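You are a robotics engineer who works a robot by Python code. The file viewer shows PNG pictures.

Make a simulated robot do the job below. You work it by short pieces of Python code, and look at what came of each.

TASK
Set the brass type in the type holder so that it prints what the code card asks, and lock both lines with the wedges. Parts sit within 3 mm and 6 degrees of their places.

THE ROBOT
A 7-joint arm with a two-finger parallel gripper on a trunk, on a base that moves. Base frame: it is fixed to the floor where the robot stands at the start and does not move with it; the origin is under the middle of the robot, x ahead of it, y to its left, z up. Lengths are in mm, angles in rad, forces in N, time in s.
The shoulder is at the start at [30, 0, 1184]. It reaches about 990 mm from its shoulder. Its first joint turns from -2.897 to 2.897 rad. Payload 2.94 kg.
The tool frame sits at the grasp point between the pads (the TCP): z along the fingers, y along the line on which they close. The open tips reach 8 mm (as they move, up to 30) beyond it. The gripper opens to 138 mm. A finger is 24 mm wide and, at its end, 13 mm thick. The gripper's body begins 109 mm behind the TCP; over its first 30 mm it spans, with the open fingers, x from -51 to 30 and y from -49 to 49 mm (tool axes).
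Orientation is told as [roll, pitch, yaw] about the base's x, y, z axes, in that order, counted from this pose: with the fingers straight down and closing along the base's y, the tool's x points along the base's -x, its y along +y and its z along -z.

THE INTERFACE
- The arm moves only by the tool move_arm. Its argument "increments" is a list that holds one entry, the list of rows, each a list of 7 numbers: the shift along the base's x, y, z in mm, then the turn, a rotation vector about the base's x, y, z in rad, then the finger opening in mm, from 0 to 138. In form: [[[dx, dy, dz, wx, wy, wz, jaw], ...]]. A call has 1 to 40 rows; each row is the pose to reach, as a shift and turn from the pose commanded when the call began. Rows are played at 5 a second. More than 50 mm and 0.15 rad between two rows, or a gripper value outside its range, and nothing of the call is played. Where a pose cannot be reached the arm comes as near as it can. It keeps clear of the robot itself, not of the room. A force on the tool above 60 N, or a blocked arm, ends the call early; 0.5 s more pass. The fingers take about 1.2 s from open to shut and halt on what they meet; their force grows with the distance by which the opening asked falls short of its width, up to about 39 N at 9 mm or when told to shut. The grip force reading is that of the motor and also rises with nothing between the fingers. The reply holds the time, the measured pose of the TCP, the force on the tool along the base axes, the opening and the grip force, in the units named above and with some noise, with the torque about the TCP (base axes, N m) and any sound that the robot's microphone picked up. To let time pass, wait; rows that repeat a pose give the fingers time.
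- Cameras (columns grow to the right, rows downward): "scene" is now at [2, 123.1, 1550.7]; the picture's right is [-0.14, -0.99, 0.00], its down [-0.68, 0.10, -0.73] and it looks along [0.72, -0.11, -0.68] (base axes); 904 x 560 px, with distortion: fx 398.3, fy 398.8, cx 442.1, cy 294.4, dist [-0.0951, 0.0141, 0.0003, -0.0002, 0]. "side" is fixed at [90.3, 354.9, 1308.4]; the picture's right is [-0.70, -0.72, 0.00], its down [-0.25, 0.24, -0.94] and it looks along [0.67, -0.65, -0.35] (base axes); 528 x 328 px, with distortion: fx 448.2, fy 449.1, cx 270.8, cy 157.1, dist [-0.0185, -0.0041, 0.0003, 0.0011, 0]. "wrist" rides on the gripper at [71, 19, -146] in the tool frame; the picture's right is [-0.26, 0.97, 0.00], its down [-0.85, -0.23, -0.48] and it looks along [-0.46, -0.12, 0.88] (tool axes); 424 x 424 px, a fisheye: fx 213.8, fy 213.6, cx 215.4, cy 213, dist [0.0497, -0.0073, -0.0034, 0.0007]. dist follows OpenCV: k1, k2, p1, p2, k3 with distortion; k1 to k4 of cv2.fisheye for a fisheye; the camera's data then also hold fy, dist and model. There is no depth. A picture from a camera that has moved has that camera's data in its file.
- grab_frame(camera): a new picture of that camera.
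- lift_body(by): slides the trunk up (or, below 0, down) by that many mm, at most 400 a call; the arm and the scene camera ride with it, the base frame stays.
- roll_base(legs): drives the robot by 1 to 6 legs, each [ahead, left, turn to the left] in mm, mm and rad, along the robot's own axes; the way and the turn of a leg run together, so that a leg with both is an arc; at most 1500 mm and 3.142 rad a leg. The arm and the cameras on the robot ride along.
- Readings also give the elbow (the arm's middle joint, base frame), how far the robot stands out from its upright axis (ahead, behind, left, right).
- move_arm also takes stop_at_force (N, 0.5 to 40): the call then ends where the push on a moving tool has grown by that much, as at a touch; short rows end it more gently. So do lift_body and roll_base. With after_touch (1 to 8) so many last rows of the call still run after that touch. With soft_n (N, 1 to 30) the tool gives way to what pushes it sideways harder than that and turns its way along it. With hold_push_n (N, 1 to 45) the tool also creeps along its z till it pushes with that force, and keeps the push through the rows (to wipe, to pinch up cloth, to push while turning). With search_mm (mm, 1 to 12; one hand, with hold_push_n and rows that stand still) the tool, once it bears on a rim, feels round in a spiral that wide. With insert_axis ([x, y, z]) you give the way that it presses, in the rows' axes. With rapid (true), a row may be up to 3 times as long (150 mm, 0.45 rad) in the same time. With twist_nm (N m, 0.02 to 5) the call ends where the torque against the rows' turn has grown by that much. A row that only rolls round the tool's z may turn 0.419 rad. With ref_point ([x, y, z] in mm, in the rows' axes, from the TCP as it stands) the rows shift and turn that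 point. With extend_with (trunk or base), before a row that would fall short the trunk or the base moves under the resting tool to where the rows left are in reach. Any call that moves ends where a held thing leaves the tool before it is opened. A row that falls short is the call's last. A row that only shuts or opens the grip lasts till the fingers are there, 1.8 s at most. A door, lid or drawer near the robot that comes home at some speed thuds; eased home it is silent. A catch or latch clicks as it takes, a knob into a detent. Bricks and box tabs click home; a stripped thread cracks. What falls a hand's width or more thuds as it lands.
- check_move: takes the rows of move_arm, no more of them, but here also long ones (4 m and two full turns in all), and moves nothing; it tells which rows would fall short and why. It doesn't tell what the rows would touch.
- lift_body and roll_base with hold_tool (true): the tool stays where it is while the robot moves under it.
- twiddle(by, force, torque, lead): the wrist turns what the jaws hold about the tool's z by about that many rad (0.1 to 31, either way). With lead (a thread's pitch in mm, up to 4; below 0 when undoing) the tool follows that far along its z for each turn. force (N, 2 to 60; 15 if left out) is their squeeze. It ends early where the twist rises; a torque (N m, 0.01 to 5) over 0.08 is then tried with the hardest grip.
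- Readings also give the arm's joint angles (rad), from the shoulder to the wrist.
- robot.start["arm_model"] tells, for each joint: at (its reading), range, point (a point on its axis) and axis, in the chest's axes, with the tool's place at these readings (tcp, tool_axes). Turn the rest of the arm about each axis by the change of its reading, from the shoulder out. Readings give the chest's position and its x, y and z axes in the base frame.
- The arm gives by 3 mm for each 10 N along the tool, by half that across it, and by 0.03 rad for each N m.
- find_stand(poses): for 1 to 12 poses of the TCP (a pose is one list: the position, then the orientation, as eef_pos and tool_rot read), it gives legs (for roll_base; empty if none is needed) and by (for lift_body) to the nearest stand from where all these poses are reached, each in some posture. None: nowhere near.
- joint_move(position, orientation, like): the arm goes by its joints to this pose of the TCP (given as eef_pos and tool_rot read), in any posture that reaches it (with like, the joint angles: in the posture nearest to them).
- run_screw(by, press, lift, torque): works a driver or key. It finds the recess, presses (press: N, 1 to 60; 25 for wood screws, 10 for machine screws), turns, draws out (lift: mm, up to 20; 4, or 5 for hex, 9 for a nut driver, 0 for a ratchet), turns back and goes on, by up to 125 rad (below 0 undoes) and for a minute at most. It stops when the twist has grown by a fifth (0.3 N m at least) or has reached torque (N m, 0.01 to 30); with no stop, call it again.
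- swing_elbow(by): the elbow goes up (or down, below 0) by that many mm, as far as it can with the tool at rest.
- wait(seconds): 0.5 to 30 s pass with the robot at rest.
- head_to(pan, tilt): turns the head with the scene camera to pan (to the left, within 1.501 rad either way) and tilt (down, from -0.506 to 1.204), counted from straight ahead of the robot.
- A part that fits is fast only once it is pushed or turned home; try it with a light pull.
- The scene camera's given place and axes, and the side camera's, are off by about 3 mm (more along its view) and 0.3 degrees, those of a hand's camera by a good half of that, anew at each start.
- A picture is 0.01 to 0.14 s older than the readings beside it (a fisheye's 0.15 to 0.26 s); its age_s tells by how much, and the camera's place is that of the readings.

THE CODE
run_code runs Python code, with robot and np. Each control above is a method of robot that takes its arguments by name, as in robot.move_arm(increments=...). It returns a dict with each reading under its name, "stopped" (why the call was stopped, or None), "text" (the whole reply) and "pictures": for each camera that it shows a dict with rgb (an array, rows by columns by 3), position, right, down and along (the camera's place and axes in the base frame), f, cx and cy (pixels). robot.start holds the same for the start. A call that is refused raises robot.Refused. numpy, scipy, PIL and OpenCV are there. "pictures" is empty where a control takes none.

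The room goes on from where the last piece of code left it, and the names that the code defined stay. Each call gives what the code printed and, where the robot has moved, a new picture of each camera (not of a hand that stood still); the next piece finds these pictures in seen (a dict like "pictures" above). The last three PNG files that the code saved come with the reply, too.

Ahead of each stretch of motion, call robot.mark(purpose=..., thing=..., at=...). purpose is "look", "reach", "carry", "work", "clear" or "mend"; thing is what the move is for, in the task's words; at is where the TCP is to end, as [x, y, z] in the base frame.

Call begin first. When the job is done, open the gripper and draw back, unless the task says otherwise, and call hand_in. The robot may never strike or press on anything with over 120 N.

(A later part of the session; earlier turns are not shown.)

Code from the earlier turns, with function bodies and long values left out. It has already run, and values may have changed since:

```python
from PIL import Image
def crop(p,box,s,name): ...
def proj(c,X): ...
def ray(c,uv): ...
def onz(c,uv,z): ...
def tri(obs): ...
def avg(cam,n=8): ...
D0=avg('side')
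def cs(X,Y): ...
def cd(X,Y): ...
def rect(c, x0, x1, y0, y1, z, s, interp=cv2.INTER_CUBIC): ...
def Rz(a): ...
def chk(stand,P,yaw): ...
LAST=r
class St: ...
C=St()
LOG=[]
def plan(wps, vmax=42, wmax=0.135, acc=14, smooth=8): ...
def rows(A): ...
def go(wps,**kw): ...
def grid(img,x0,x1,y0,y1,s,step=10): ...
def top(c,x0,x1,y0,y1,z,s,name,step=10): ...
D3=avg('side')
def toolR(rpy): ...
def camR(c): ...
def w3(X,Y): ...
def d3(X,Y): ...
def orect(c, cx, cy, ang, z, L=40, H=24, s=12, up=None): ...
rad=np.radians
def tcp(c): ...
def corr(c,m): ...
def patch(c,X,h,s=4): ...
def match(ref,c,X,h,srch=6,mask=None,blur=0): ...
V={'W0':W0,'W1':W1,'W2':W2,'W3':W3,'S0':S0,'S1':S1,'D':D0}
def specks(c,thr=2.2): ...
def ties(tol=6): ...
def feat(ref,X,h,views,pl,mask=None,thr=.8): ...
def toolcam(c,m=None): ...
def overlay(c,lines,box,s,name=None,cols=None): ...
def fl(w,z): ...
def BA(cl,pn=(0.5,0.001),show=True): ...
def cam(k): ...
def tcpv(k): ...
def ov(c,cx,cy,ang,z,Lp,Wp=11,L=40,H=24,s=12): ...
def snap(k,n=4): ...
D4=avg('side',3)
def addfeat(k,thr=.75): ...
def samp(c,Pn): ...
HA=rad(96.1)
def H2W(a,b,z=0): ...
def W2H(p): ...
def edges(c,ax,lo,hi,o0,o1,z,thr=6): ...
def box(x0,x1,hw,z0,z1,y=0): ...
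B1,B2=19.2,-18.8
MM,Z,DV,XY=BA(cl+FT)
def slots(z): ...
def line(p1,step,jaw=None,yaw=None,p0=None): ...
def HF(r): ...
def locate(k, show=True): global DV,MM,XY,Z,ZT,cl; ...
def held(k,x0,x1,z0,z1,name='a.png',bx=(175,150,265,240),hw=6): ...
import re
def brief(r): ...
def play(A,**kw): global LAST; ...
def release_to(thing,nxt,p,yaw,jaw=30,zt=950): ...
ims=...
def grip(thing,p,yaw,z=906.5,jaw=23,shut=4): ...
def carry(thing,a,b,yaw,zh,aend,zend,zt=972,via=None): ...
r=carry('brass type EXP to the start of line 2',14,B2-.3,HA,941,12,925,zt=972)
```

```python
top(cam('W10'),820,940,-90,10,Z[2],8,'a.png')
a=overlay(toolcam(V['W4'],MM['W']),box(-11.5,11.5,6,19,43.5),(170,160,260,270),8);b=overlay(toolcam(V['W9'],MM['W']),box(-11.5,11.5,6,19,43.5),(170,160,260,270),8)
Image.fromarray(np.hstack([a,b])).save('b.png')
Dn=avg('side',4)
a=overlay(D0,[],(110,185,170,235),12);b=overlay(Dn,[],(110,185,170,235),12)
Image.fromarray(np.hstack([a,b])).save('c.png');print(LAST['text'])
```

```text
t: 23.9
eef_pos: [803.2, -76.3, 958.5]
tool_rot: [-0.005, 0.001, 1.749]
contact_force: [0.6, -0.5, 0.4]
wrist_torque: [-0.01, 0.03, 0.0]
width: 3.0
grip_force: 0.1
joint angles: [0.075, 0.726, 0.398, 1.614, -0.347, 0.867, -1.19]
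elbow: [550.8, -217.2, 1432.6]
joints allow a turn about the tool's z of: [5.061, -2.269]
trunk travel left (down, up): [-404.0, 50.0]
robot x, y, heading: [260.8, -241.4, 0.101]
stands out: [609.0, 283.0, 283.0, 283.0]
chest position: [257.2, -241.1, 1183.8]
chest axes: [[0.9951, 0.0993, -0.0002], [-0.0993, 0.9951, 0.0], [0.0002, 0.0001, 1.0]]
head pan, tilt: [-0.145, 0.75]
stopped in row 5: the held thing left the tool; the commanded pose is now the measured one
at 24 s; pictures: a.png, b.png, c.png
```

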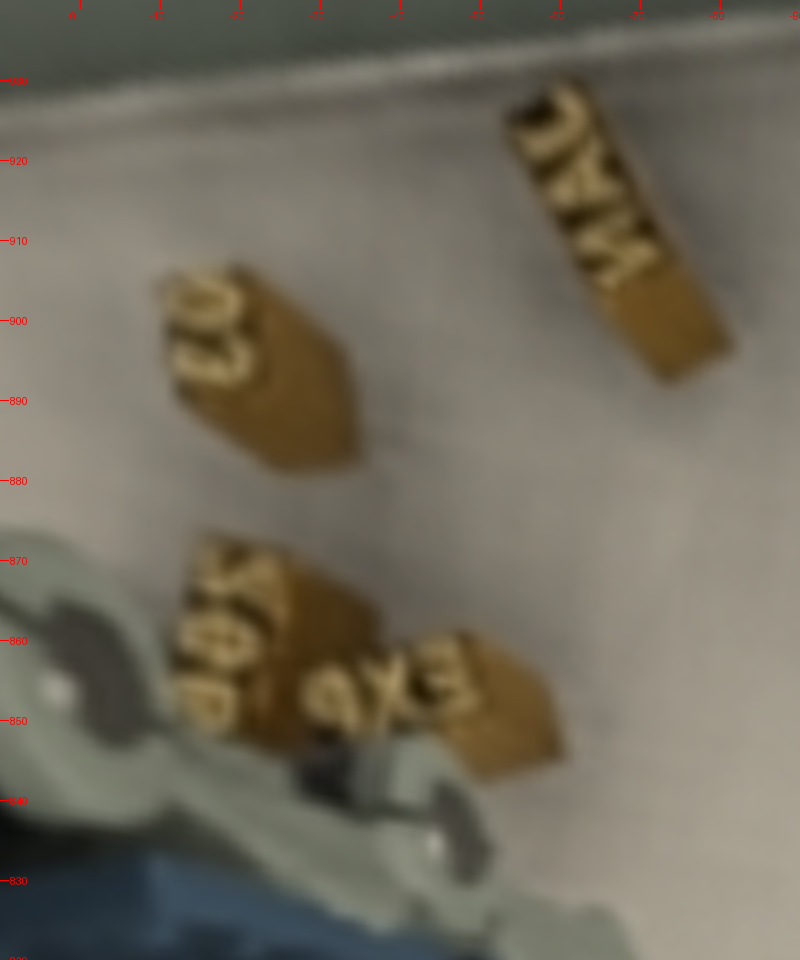

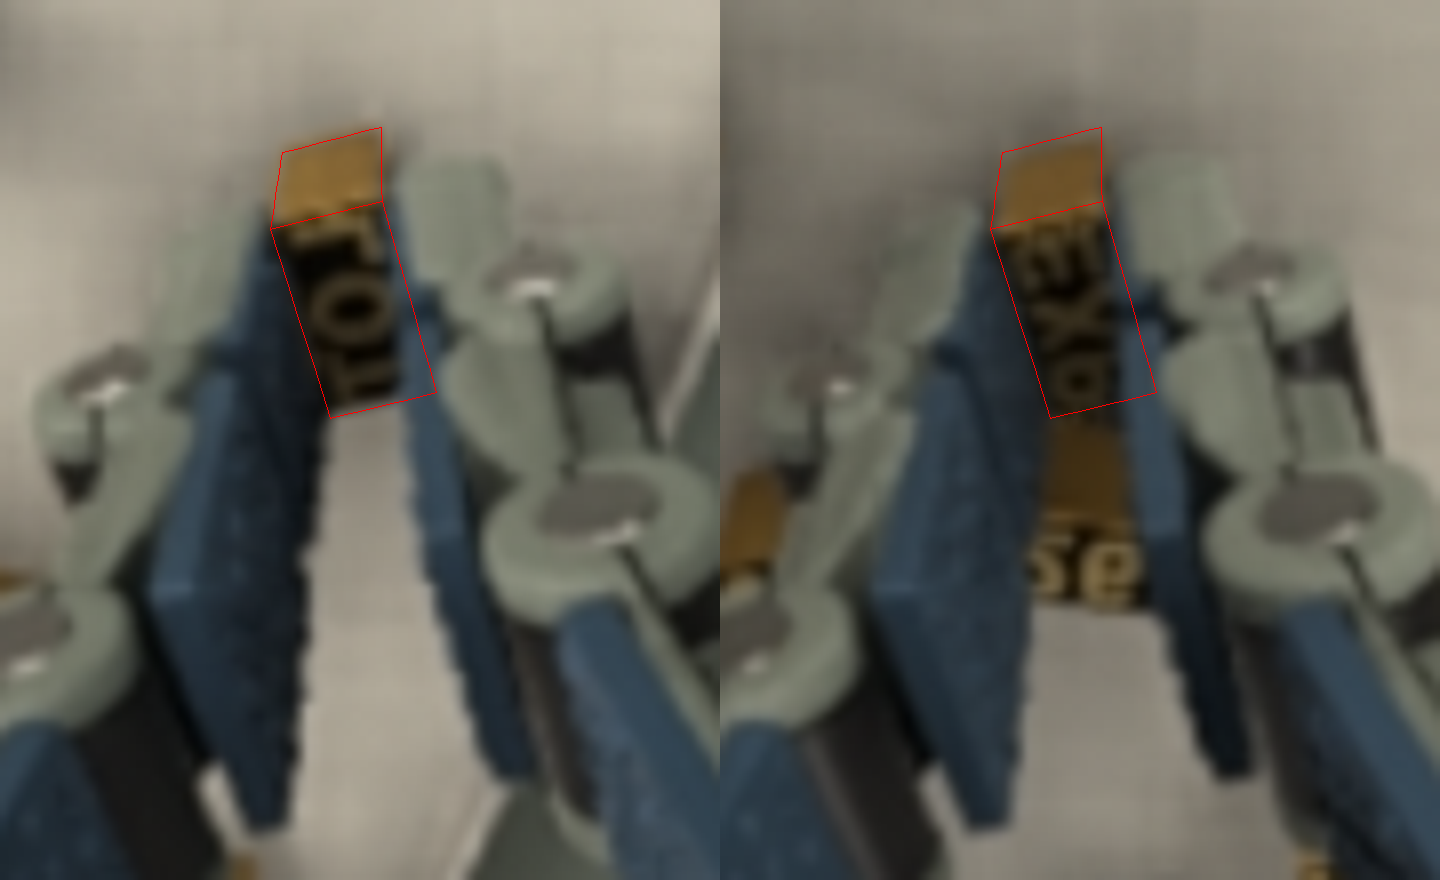

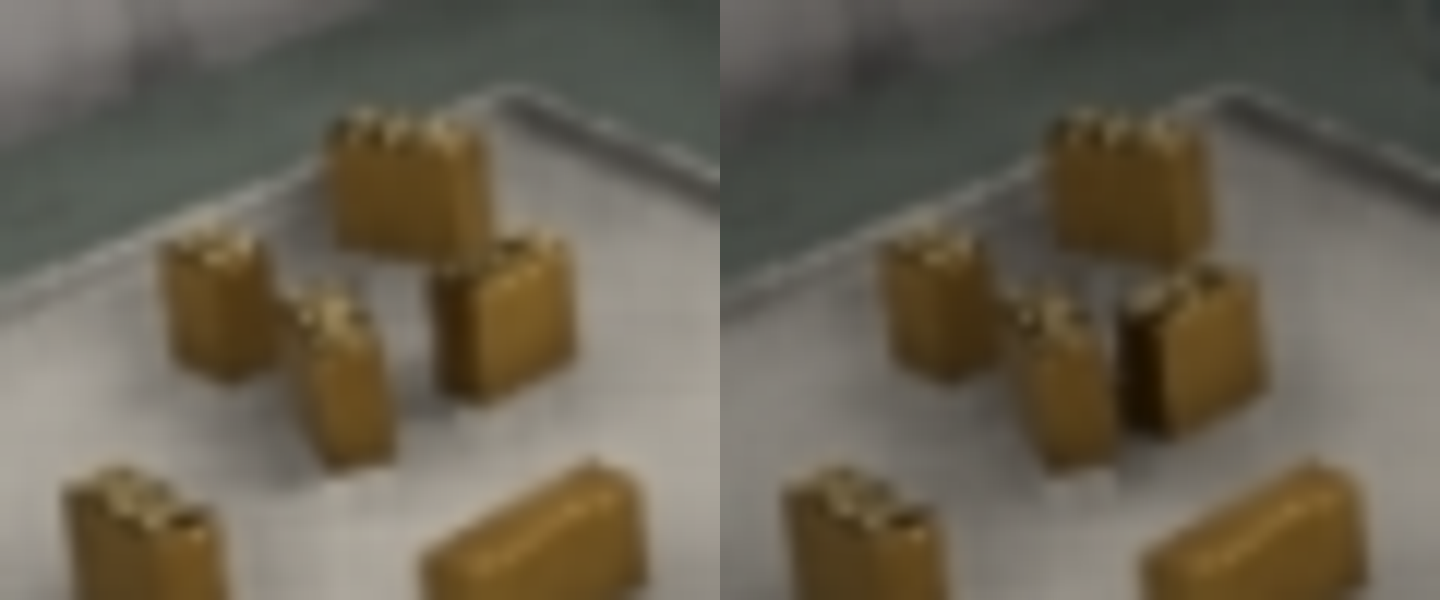

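```python
def wbox(cx,cy,ang,L,z0,z1,Wd=12):
    d=np.array([np.cos(ang),np.sin(ang),0]);u=np.array([d[1],-d[0],0]);c0=np.array([cx,cy,0.])
    P4=[c0+d*a*L/2+u*b*Wd/2 for a,b in [(-1,-1),(1,-1),(1,1),(-1,1),(-1,-1)]]
    return [[p+[0,0,z1] for p in P4],[p+[0,0,z0] for p in P4]]+[[p+[0,0,z0],p+[0,0,z1]] for p in P4[:4]]
def dc(c): return corr(c,MM['D']+DV['D'])
def fing(k,w,z):
    p,_,Rt=tcpv(k);out=[]
    for sg in (1,-1):
        out.append(np.array([[11.7,sg*w/2,z],[-11.7,sg*w/2,z],[-11.7,sg*(w/2+13),z],[11.7,sg*(w/2+13),z],[11.7,sg*w/2,z],[11.7,sg*w/2,z-25]])@Rt.T+p)
    return out
a=overlay(dc(D4),fing('W4',11.8,27.4)+wbox(713.8,14.1,rad(39.3),23,863.5,888),(143,225,183,265),12,cols=[(0,255,255)]*2+[(255,0,0)]*6)
b=overlay(dc(Dn),fing('W10',3,27.4),(158,160,198,200),12)
c=overlay(dc(D3),fing('W3',33.6,27.4),(138,212,178,252),12)
Image.fromarray(np.hstack([a,b,c])).save('a.png')
ims=[overlay(cam(k),fing(k,w,27.4),(175,168,255,228),9) for k,w in [('W3',33.6),('W8',28.3),('W5',11.8),('W10',3)]]
Image.fromarray(np.vstack([np.hstack(ims[:2]),np.hstack(ims[2:])])).save('b.png')
Wn=avg('wrist',6);Sn=avg('scene',4);Dn=avg('side',4)
def sc_(c): return corr(c,MM['S']+DV['S1'])
bx=wbox(855,-38.5,rad(107),23,863.5,888.2)+wbox(860.6,-16.8,rad(167.5),25,863.5,888.2)
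Wn2=dict(cam('W10'));Wn2['rgb']=Wn['rgb']
ims=[overlay(Wn2,bx,(153,193,193,238),12),overlay(dc(Dn),bx,(125,190,165,235),12),overlay(sc_(Sn),bx,(374,308,414,353),12)]
ims2=[overlay(Wn2,[],(153,193,193,238),12),overlay(dc(Dn),[],(125,190,165,235),12),overlay(sc_(Sn),[],(374,308,414,353),12)]
Image.fromarray(np.vstack([np.hstack(ims),np.hstack(ims2)])).save('c.png')
```

```text
at 24 s; pictures: a.png, b.png, c.png
```

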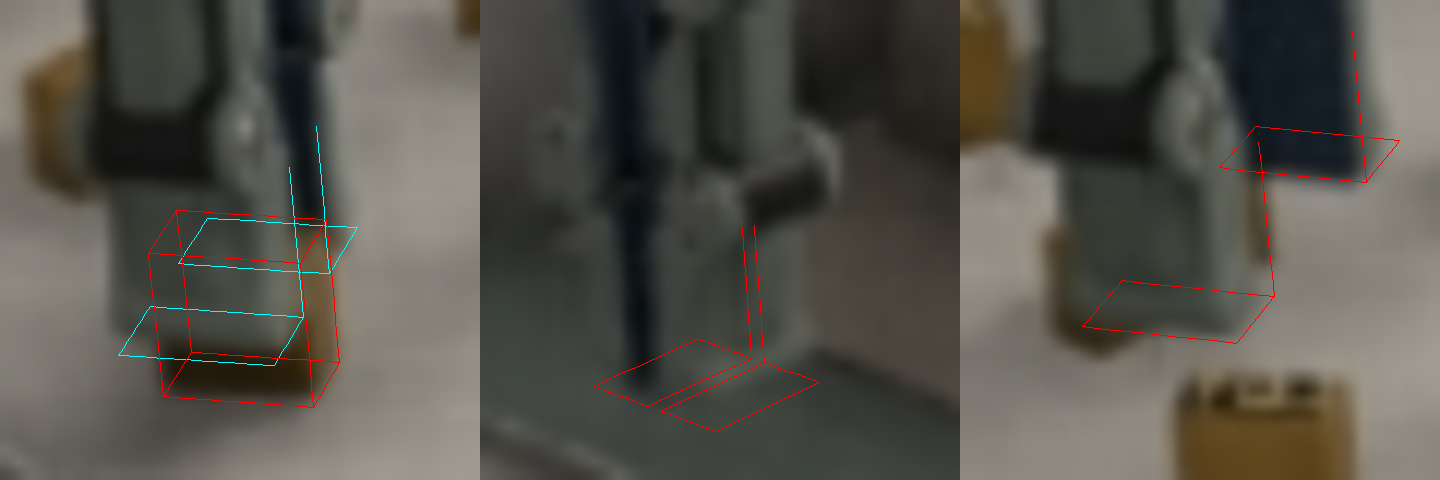

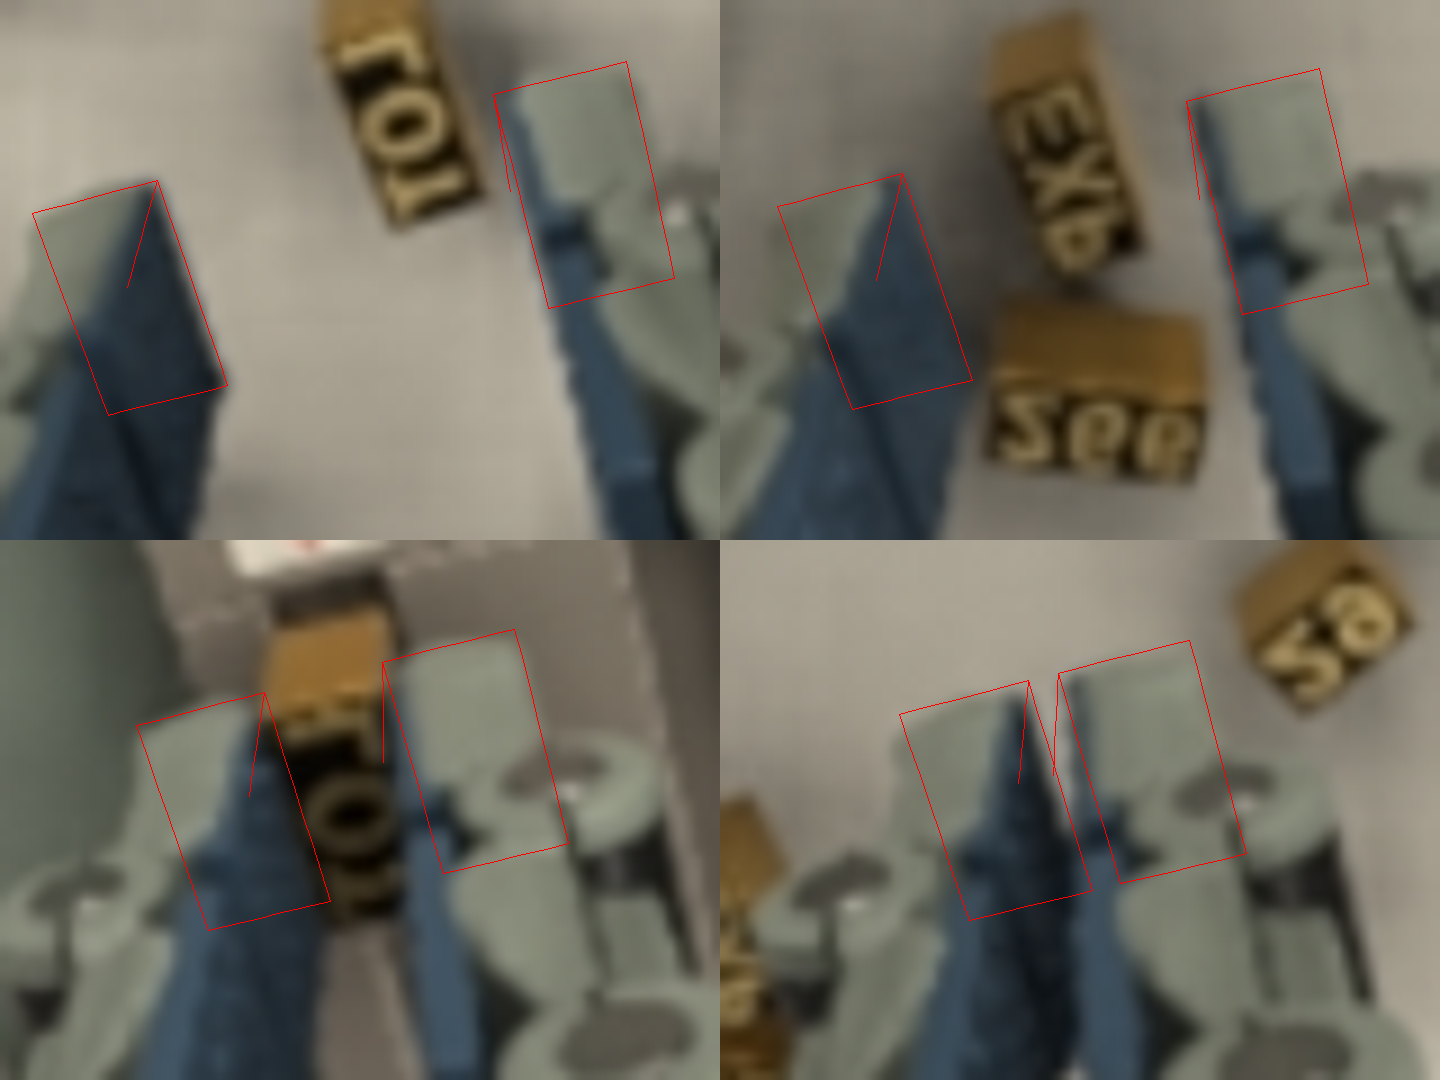

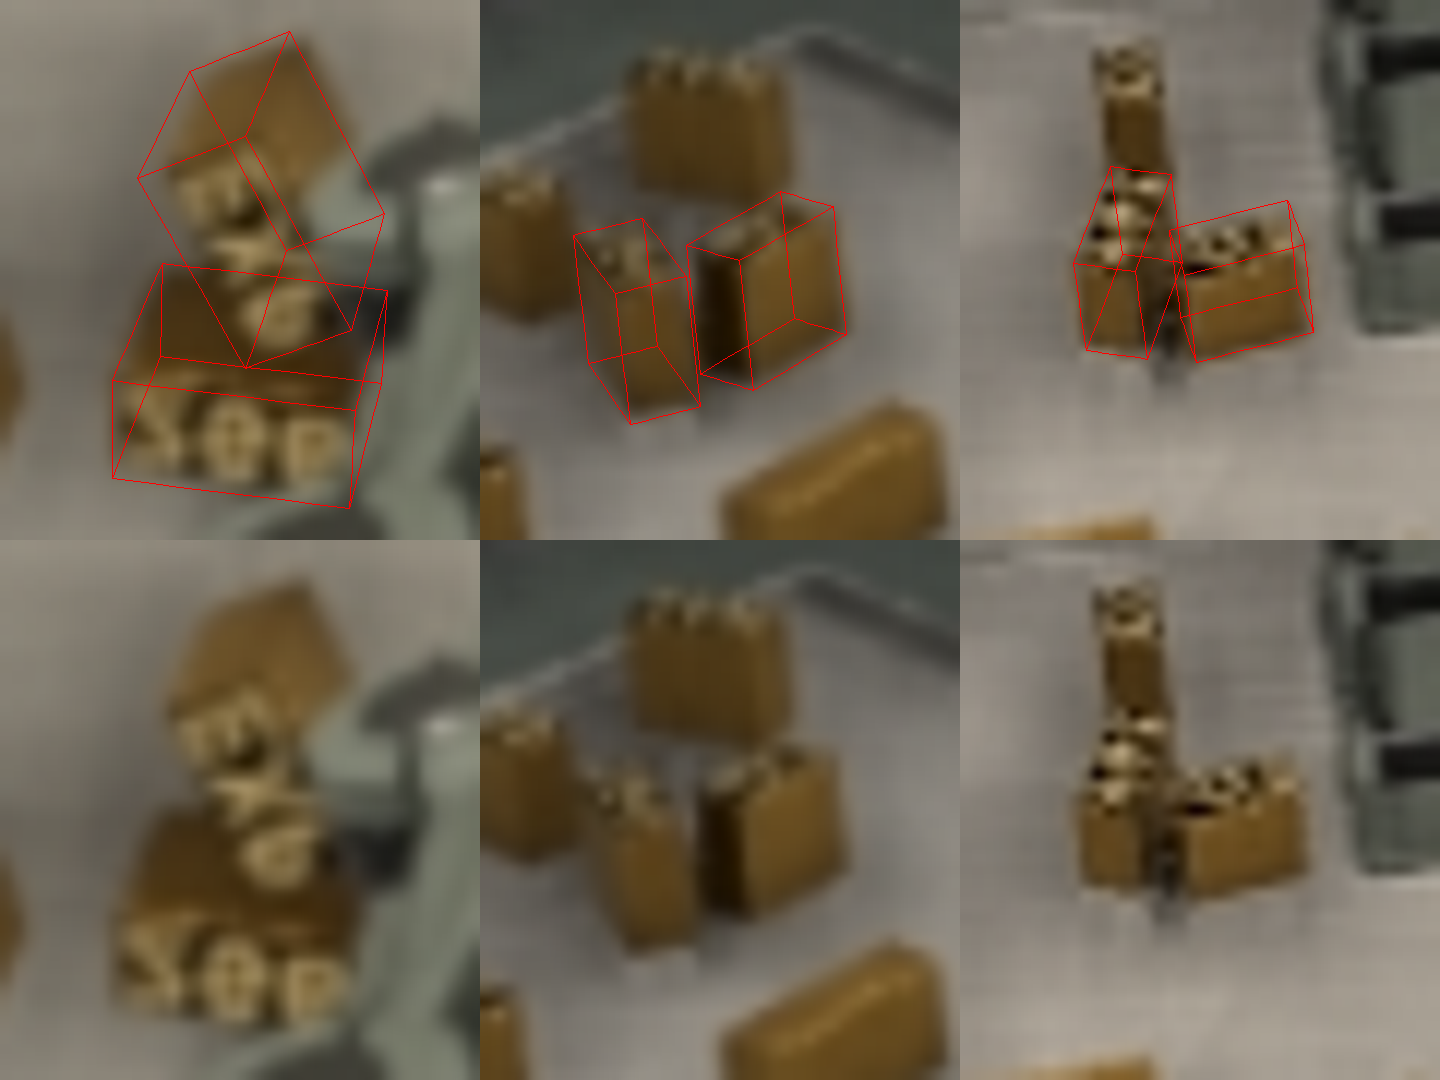

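```python
C.yaw=1.749
robot.mark(purpose='mend',thing='brass type EXP, which slipped back into the tray',at=[854.3,-43,902.5])
r=go([[854.3,-43,932,rad(100),28]],acc=10)
snap('W11',6);locate('W11')
top(cam('W11'),825,885,-70,-5,Z[2],14,'a.png',5)
ims=[ov(cam('W11'),*q,s=16) for q in [(853.5,-38.5,rad(107),Z[2],23,12),(860.6,-16.8,rad(167.5),Z[2],25,12)]]
Image.fromarray(np.hstack(ims)).save('b.png')
```

```text
t 25.6 pos [853.0, -44.6, 933.6] rot [0.001, 0.002, 1.747] F [-0.1, 0.1, -0.4] Tq [-0.03, 0.01, -0.02] w 26.6 g 0.1 stop None {}
W11 [853.8 -44.1 933.9] [0.0002 0.0005 1.7468]
W11 TCP [854.23 -43.78 933.36] holder [129.92 282.64 933.36] [0.0008 0.0003 1.7464] Z [860.57 892.91 888.4 ]
at 26 s; pictures: scene, wrist, side, a.png, b.png
```

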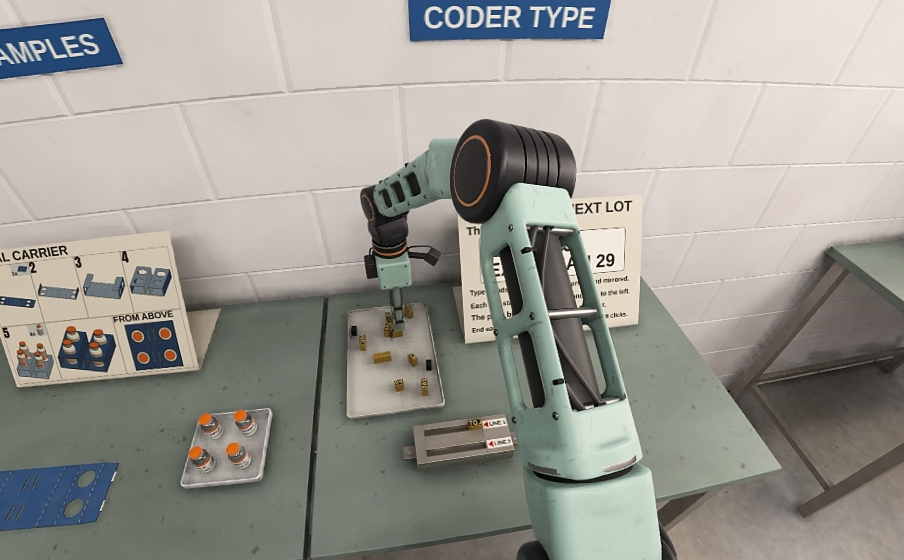

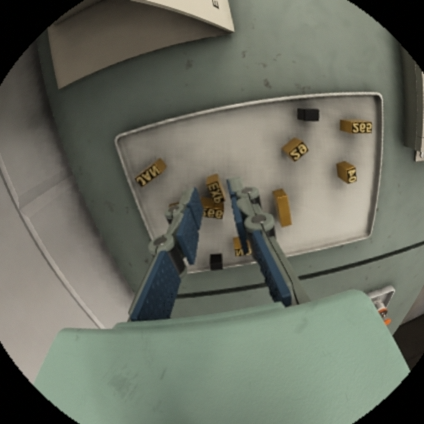

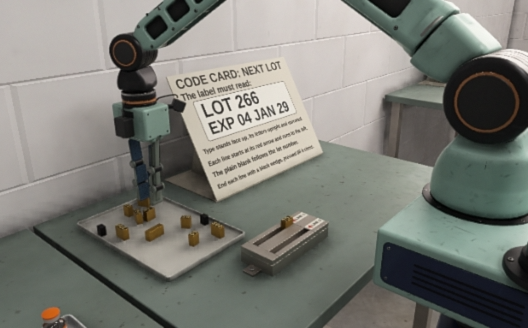

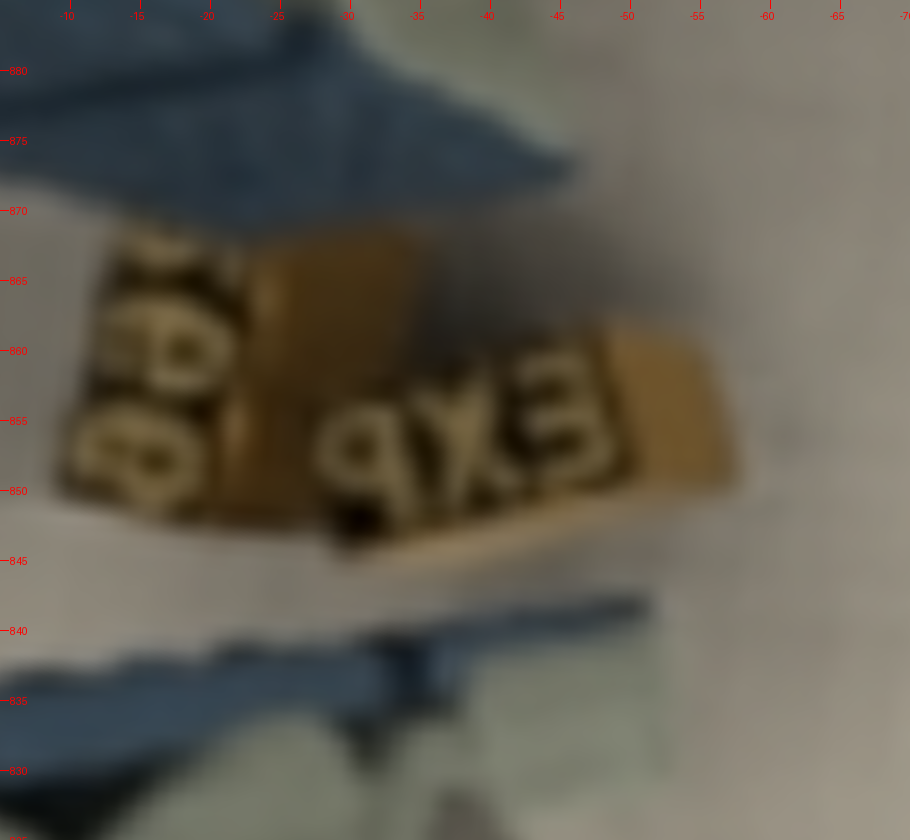

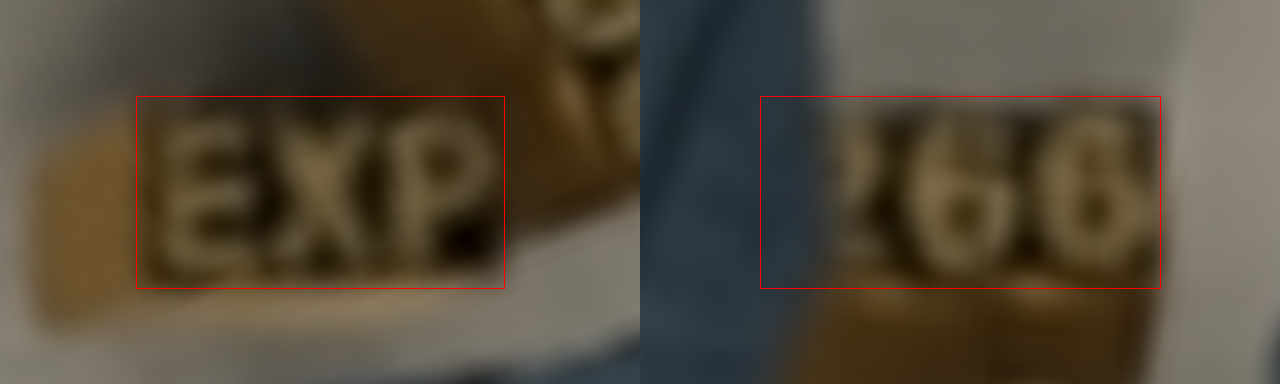

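```python
def grip(thing,p,yaw,z=902.3,jaw=22,shut=6.5,purpose='reach'):
    robot.mark(purpose=purpose,thing=thing,at=[round(float(p[0]),1),round(float(p[1]),1),z])
    A=plan([[p[0],p[1],z+17,yaw,jaw],[p[0],p[1],z,yaw,jaw]],acc=6,smooth=4)
    return play(np.vstack([A,[*A[-1,:4],shut],[*A[-1,:4],shut]]))
r=grip('brass type EXP, which slipped back into the tray',[854.1,-43],rad(100),purpose='mend')
snap('W12');locate('W12');D12=avg('side',3)
def inhand(k,x0,x1,z0,z1,name='a.png',hw=5.8): return overlay(toolcam(V[k],MM['W']),box(x0,x1,hw,z0,z1),(180,158,250,233),10,name)
inhand('W12',-16,7,14.3,38.3)
crop(D12,(120,175,180,235),12,'b.png')
```

```text
t 28.7 pos [854.8, -44.1, 902.4] rot [-0.005, 0.002, 1.748] F [0.0, -0.6, 0.0] Tq [0.01, 0.0, -0.01] w 11.7 g 17.9 stop None {'mean force': [-0.34, 0.19, -0.28]}
W12 [855.9 -43.3 903.4] [-0.0058  0.0029  1.746 ]
W12 TCP [855.17 -43.66 903.04] holder [129.94 283.58 903.04] [-0.0052  0.0032  1.7466] Z [860.52 892.9  888.36]
at 29 s; pictures: scene, wrist, side, a.png, b.png
```

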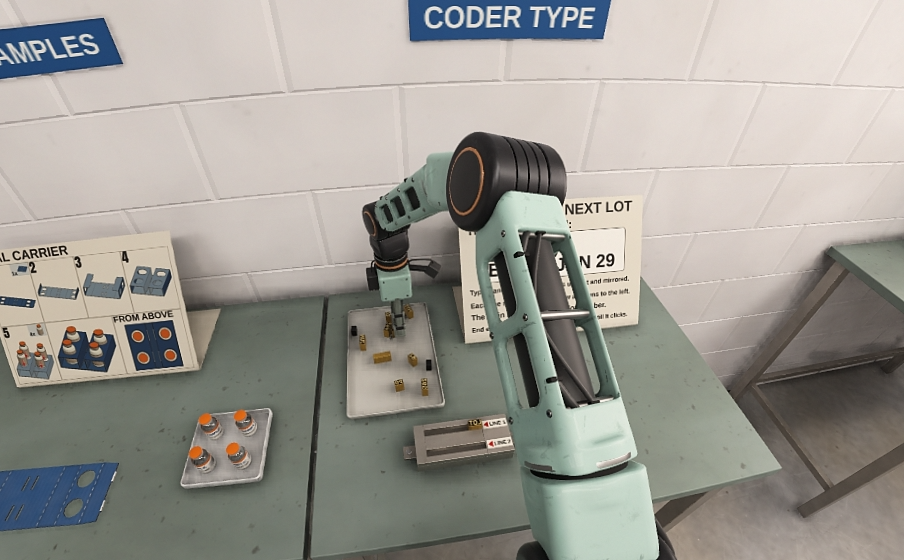

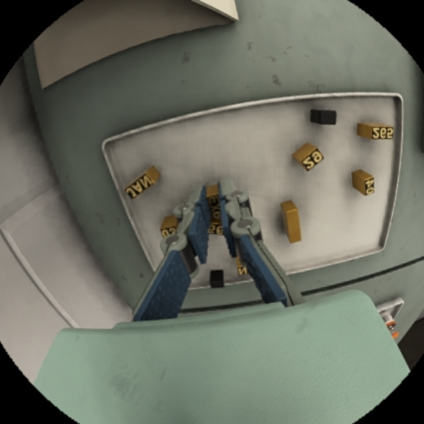

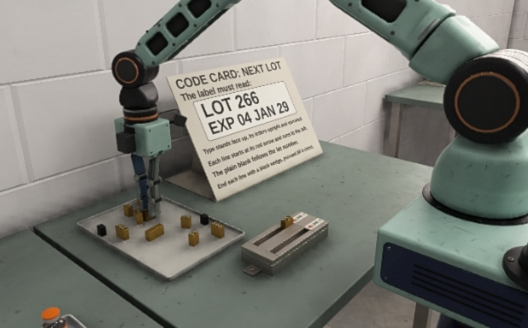

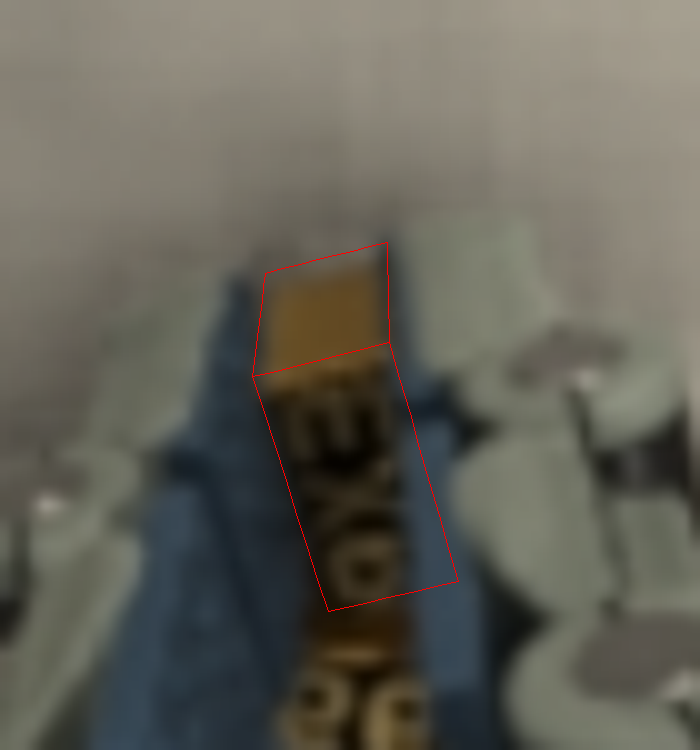

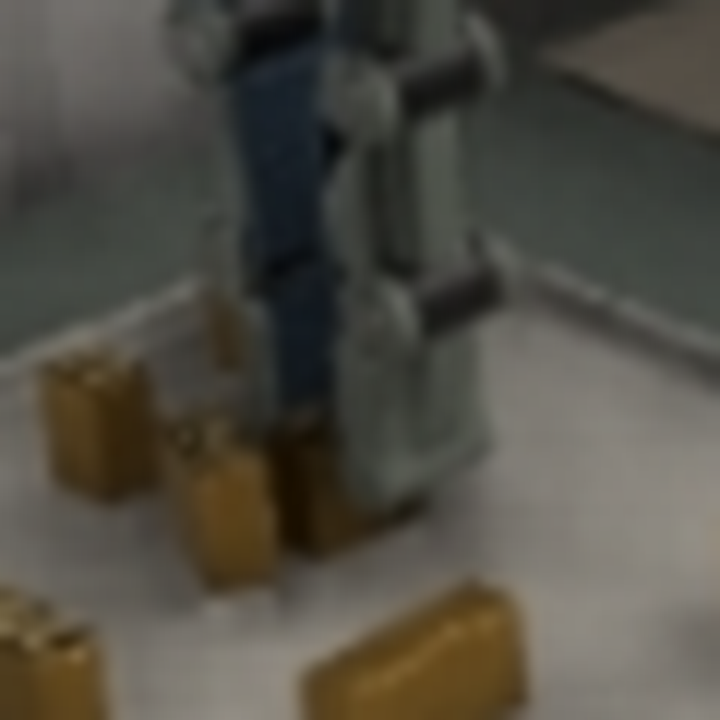

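```python
def carry(thing,a,b,yaw,zh,aend,zend,zt=966,via=None,acc=8):
    tg=H2W(a,b,zh)
    robot.mark(purpose='carry',thing=thing,at=H2W(aend,b,zend).round(1).tolist())
    A=plan([[*C.p[:2],952,C.yaw,C.jaw]]+([] if via is None else via)+[[*tg[:2],zt,yaw,C.jaw],[*tg,yaw,C.jaw]],acc=acc)
    t=robot.check_move(increments=[rows(A)])['text'];assert 'every row' in t,t
    r=play(A);print(r['joint angles']);return r
r=carry('brass type EXP to the start of line 2',7.5,B2-.3,HA,937,5.6,921)
snap('W13');locate('W13');held('W13',-18,5.1,15,39.3)
```

```text
t 32.0 pos [567.3, -196.8, 937.5] rot [-0.003, 0.0, 1.677] F [1.2, 0.5, -0.5] Tq [-0.01, -0.01, 0.0] w 11.7 g 19.7 stop None {}
[0.335, 0.272, 0.398, 2.52, -0.284, 0.38, -1.262]
W13 [ 567.4 -198.5  937.8] [-0.0038 -0.0016  1.6759]
W13 TCP [ 567.14 -198.48  939.68] holder [  6.61 -19.27 939.68] [-0.0033 -0.0007  1.6762] Z [860.38 892.73 888.24]
at 32 s; pictures: scene, wrist, side, a.png
```

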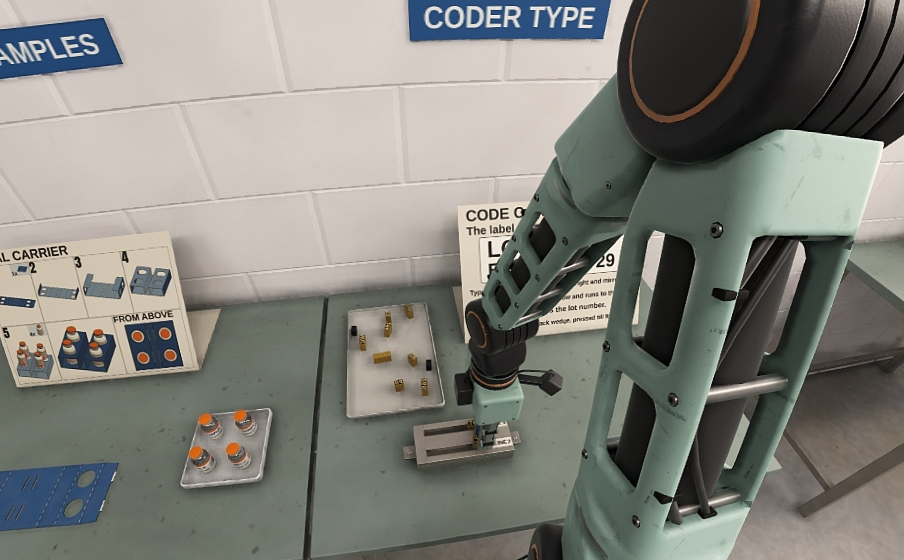

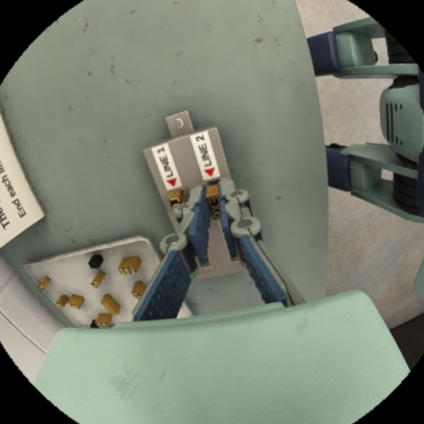

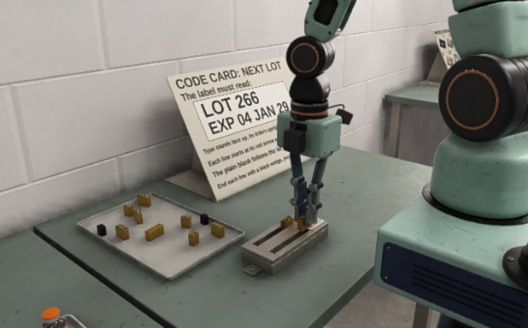

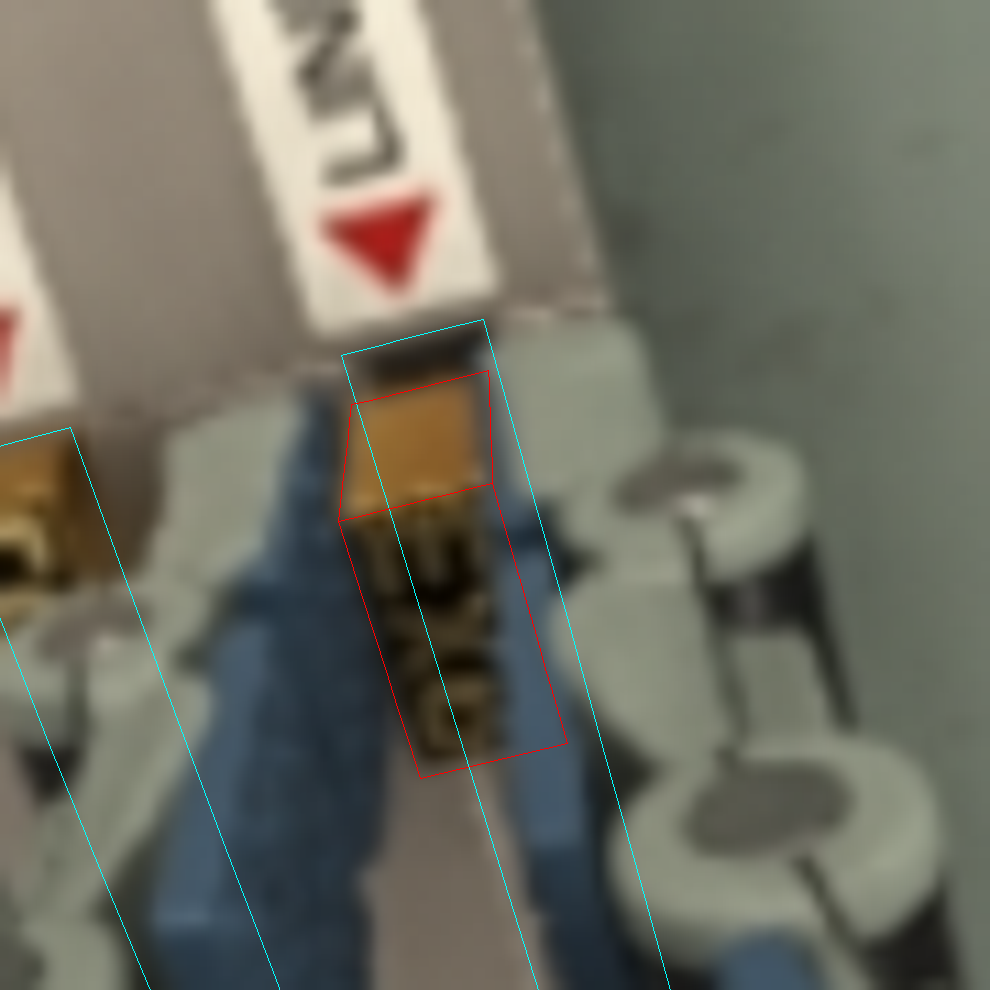

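```python
def lower(a,b,zentry,zfloor,f=3):
    m=H2W(a,b,zentry)
    A=np.vstack([line(m,3),line(H2W(a,b,zfloor-3),1.6,p0=m)])
    r=play(A,stop_at_force=f);HF(r);return r
def slide(a,dz=0.2,f=3):
    h=W2H(C.p);r=play(line(H2W(a,h[1],h[2]+dz),0.9),stop_at_force=f);HF(r);return r
r=lower(8,-18.75,934.5,921)
if r['eef_pos'][2]<923.5: r=slide(4.6)
snap('W14');locate('W14');held('W14',-18,5.1,15,39.3)
```

```text
t 35.0 pos [568.6, -197.5, 921.0] rot [-0.003, 0.0, 1.677] F [-0.3, -1.2, -0.9] Tq [-0.01, 0.02, -0.04] w 11.7 g 19.4 stop stopped in row 12: the force on the tool changed by as much as was asked; the commanded pose now lies on the row's line, as far along as the tool got {}
  holder a,b,z [  7.4 -17.7 921. ] F a,b,z [-1.2 -0.4 -0.9]
t 36.6 pos [568.6, -200.1, 920.6] rot [-0.003, 0.0, 1.677] F [0.2, 0.8, -0.6] Tq [0.03, -0.07, 0.02] w 11.7 g 18.5 stop stopped in row 4: the force on the tool changed by as much as was asked; the commanded pose now lies on the row's line, as far along as the tool got {}
  holder a,b,z [  4.8 -18.  920.6] F a,b,z [ 0.8  0.3 -0.6]
W14 [ 567.5 -198.8  921.2] [-0.0029 -0.0009  1.6751]
W14 TCP [ 567.35 -199.3   920.75] holder [  5.77 -19.15 920.75] [-0.0033 -0.0006  1.6753] Z [860.47 892.82 888.33]
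at 37 s; pictures: scene, wrist, side, a.png
```

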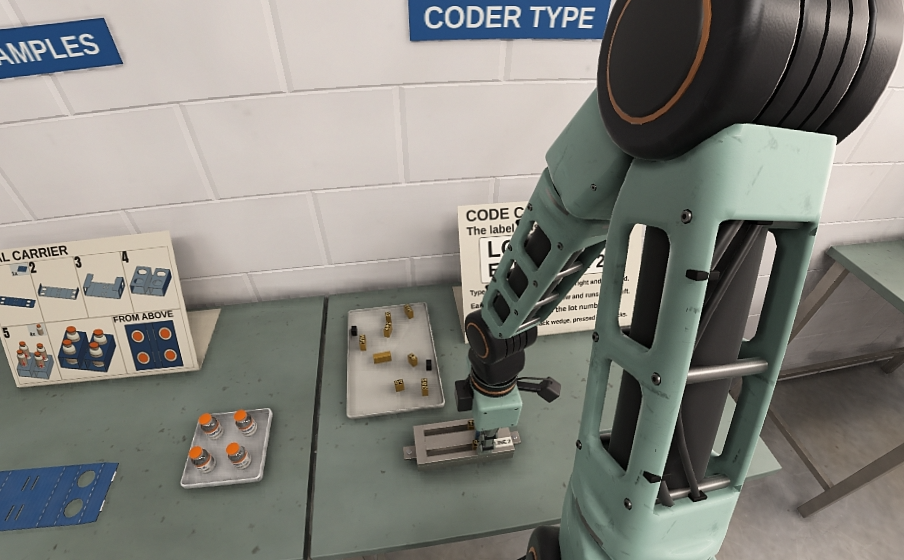

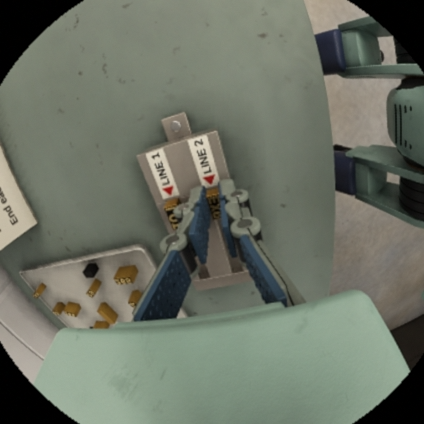

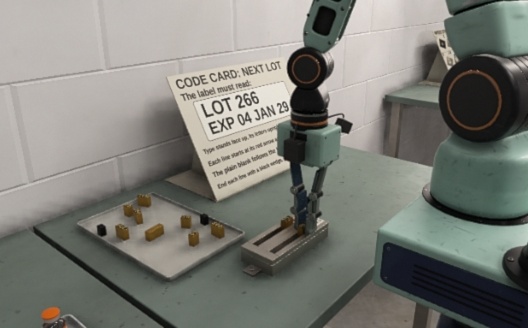

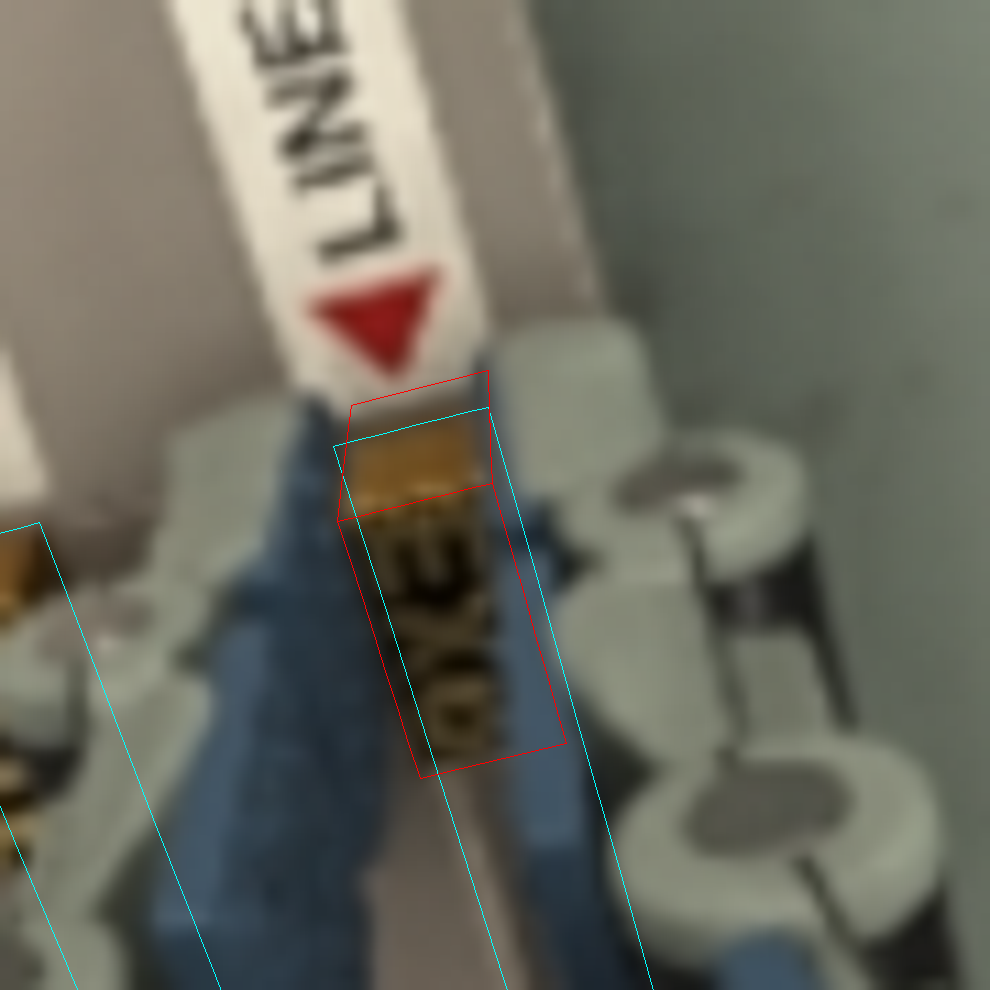

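```python
def fetch(prev,thing,c,ang,yaw,off,z=902.3,jaw=24,shut=6.5,close=True,zt=950,ropen=20):
    robot.mark(purpose='clear',thing=prev,at=C.p.round(1).tolist())
    play([[*C.p,C.yaw,ropen]])
    p=np.array(c)+off*np.array([np.cos(ang),np.sin(ang)])
    robot.mark(purpose='reach',thing=thing,at=[*p.round(1).tolist(),z])
    A=plan([[*C.p[:2],zt+8,C.yaw,ropen],[*p,zt,yaw,jaw],[*p,z,yaw,jaw]],acc=9)
    t=robot.check_move(increments=[rows(A)])['text'];assert 'every row' in t,t
    if close: A=np.vstack([A,A[-1],[*A[-1,:4],shut],[*A[-1,:4],shut]])
    return play(A)
r=fetch('brass type EXP','brass type 266',[860.4,-16.8],rad(167.5),rad(167.5),2.0)
snap('W15');locate('W15');inhand('W15',-10.5,14.5,14.5,38.8);print(r['joint angles'])
```

```text
t 37.2 pos [568.6, -200.2, 920.6] rot [-0.003, 0.0, 1.677] F [-0.6, 0.0, -0.1] Tq [0.03, -0.02, 0.02] w 20.5 g 0.1 stop None {'mean force': [-0.32, 0.44, 0.39]}
t 41.9 pos [857.3, -16.4, 901.7] rot [-0.003, 0.002, 2.928] F [-0.1, 0.7, -0.5] Tq [0.01, 0.01, -0.02] w 12.2 g 19.6 stop None {'mean force': [0.08, 0.01, 0.01]}
W15 [858.4 -15.4 901.6] [-0.0031 -0.0008  2.9256]
W15 TCP [859.16 -15.37 901.86] holder [157.64 290.56 901.86] [-0.0035 -0.0004  2.9256] Z [860.66 893.02 888.54]
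[0.068, 1.049, 0.602, 1.274, -0.621, 1.0, -2.197]
at 42 s; pictures: scene, wrist, side, a.png
```

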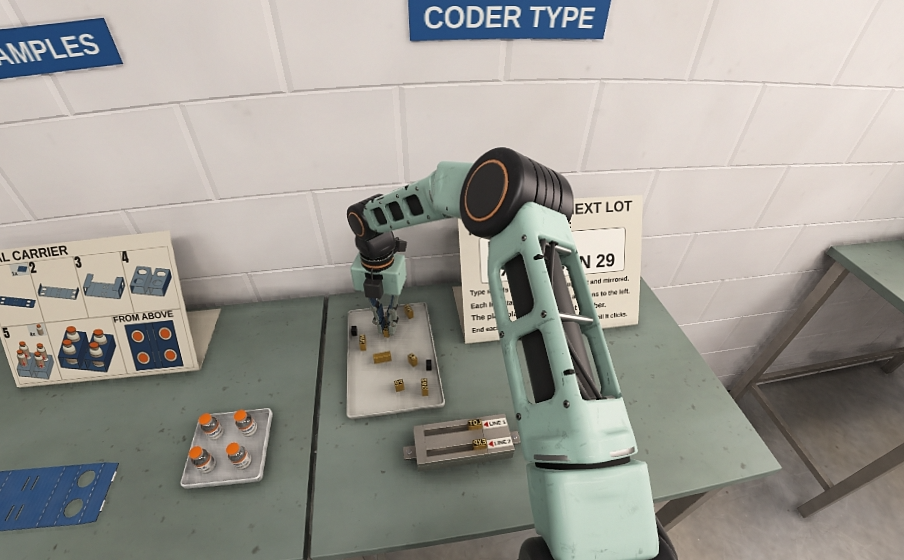

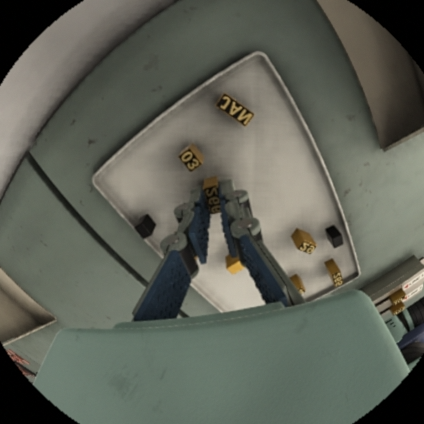

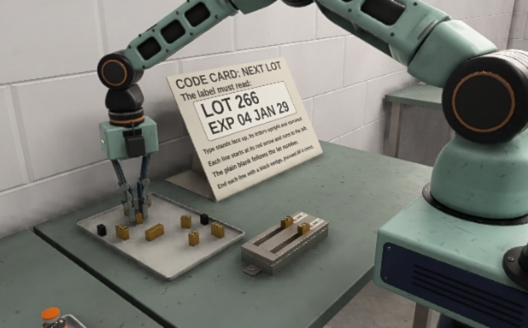

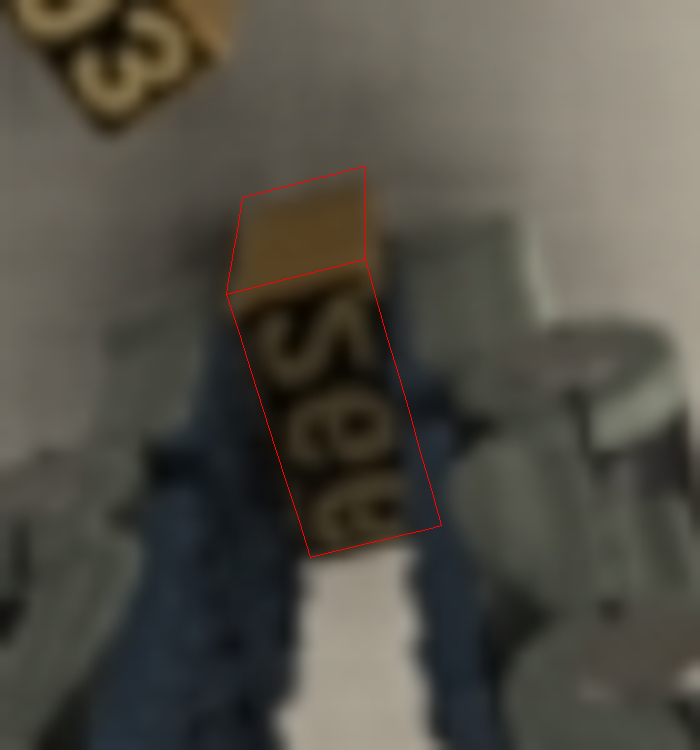

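```python
r=carry('brass type 266 to line 1, after LOT',40,18.9,HA,936,37,920)
snap('W16');locate('W16');held('W16',-10.3,13.5,13.5,38)
top(cam('W16'),550,630,-230,-130,906.6,10,'b.png')
```

```text
t 45.6 pos [600.7, -161.2, 934.8] rot [-0.006, -0.002, 1.674] F [-0.9, 0.6, -1.1] Tq [0.01, 0.0, 0.0] w 12.2 g 19.2 stop None {}
[0.222, 0.349, 0.393, 2.398, -0.318, 0.431, -1.136]
W16 [ 601.8 -162.4  935.6] [-0.0063 -0.0023  1.6737]
W16 TCP [ 601.9  -161.15  937.15] holder [ 40.03  19.27 937.15] [-0.0062 -0.0029  1.6746] Z [860.48 892.87 888.38]
at 46 s; pictures: scene, wrist, side, a.png, b.png
```

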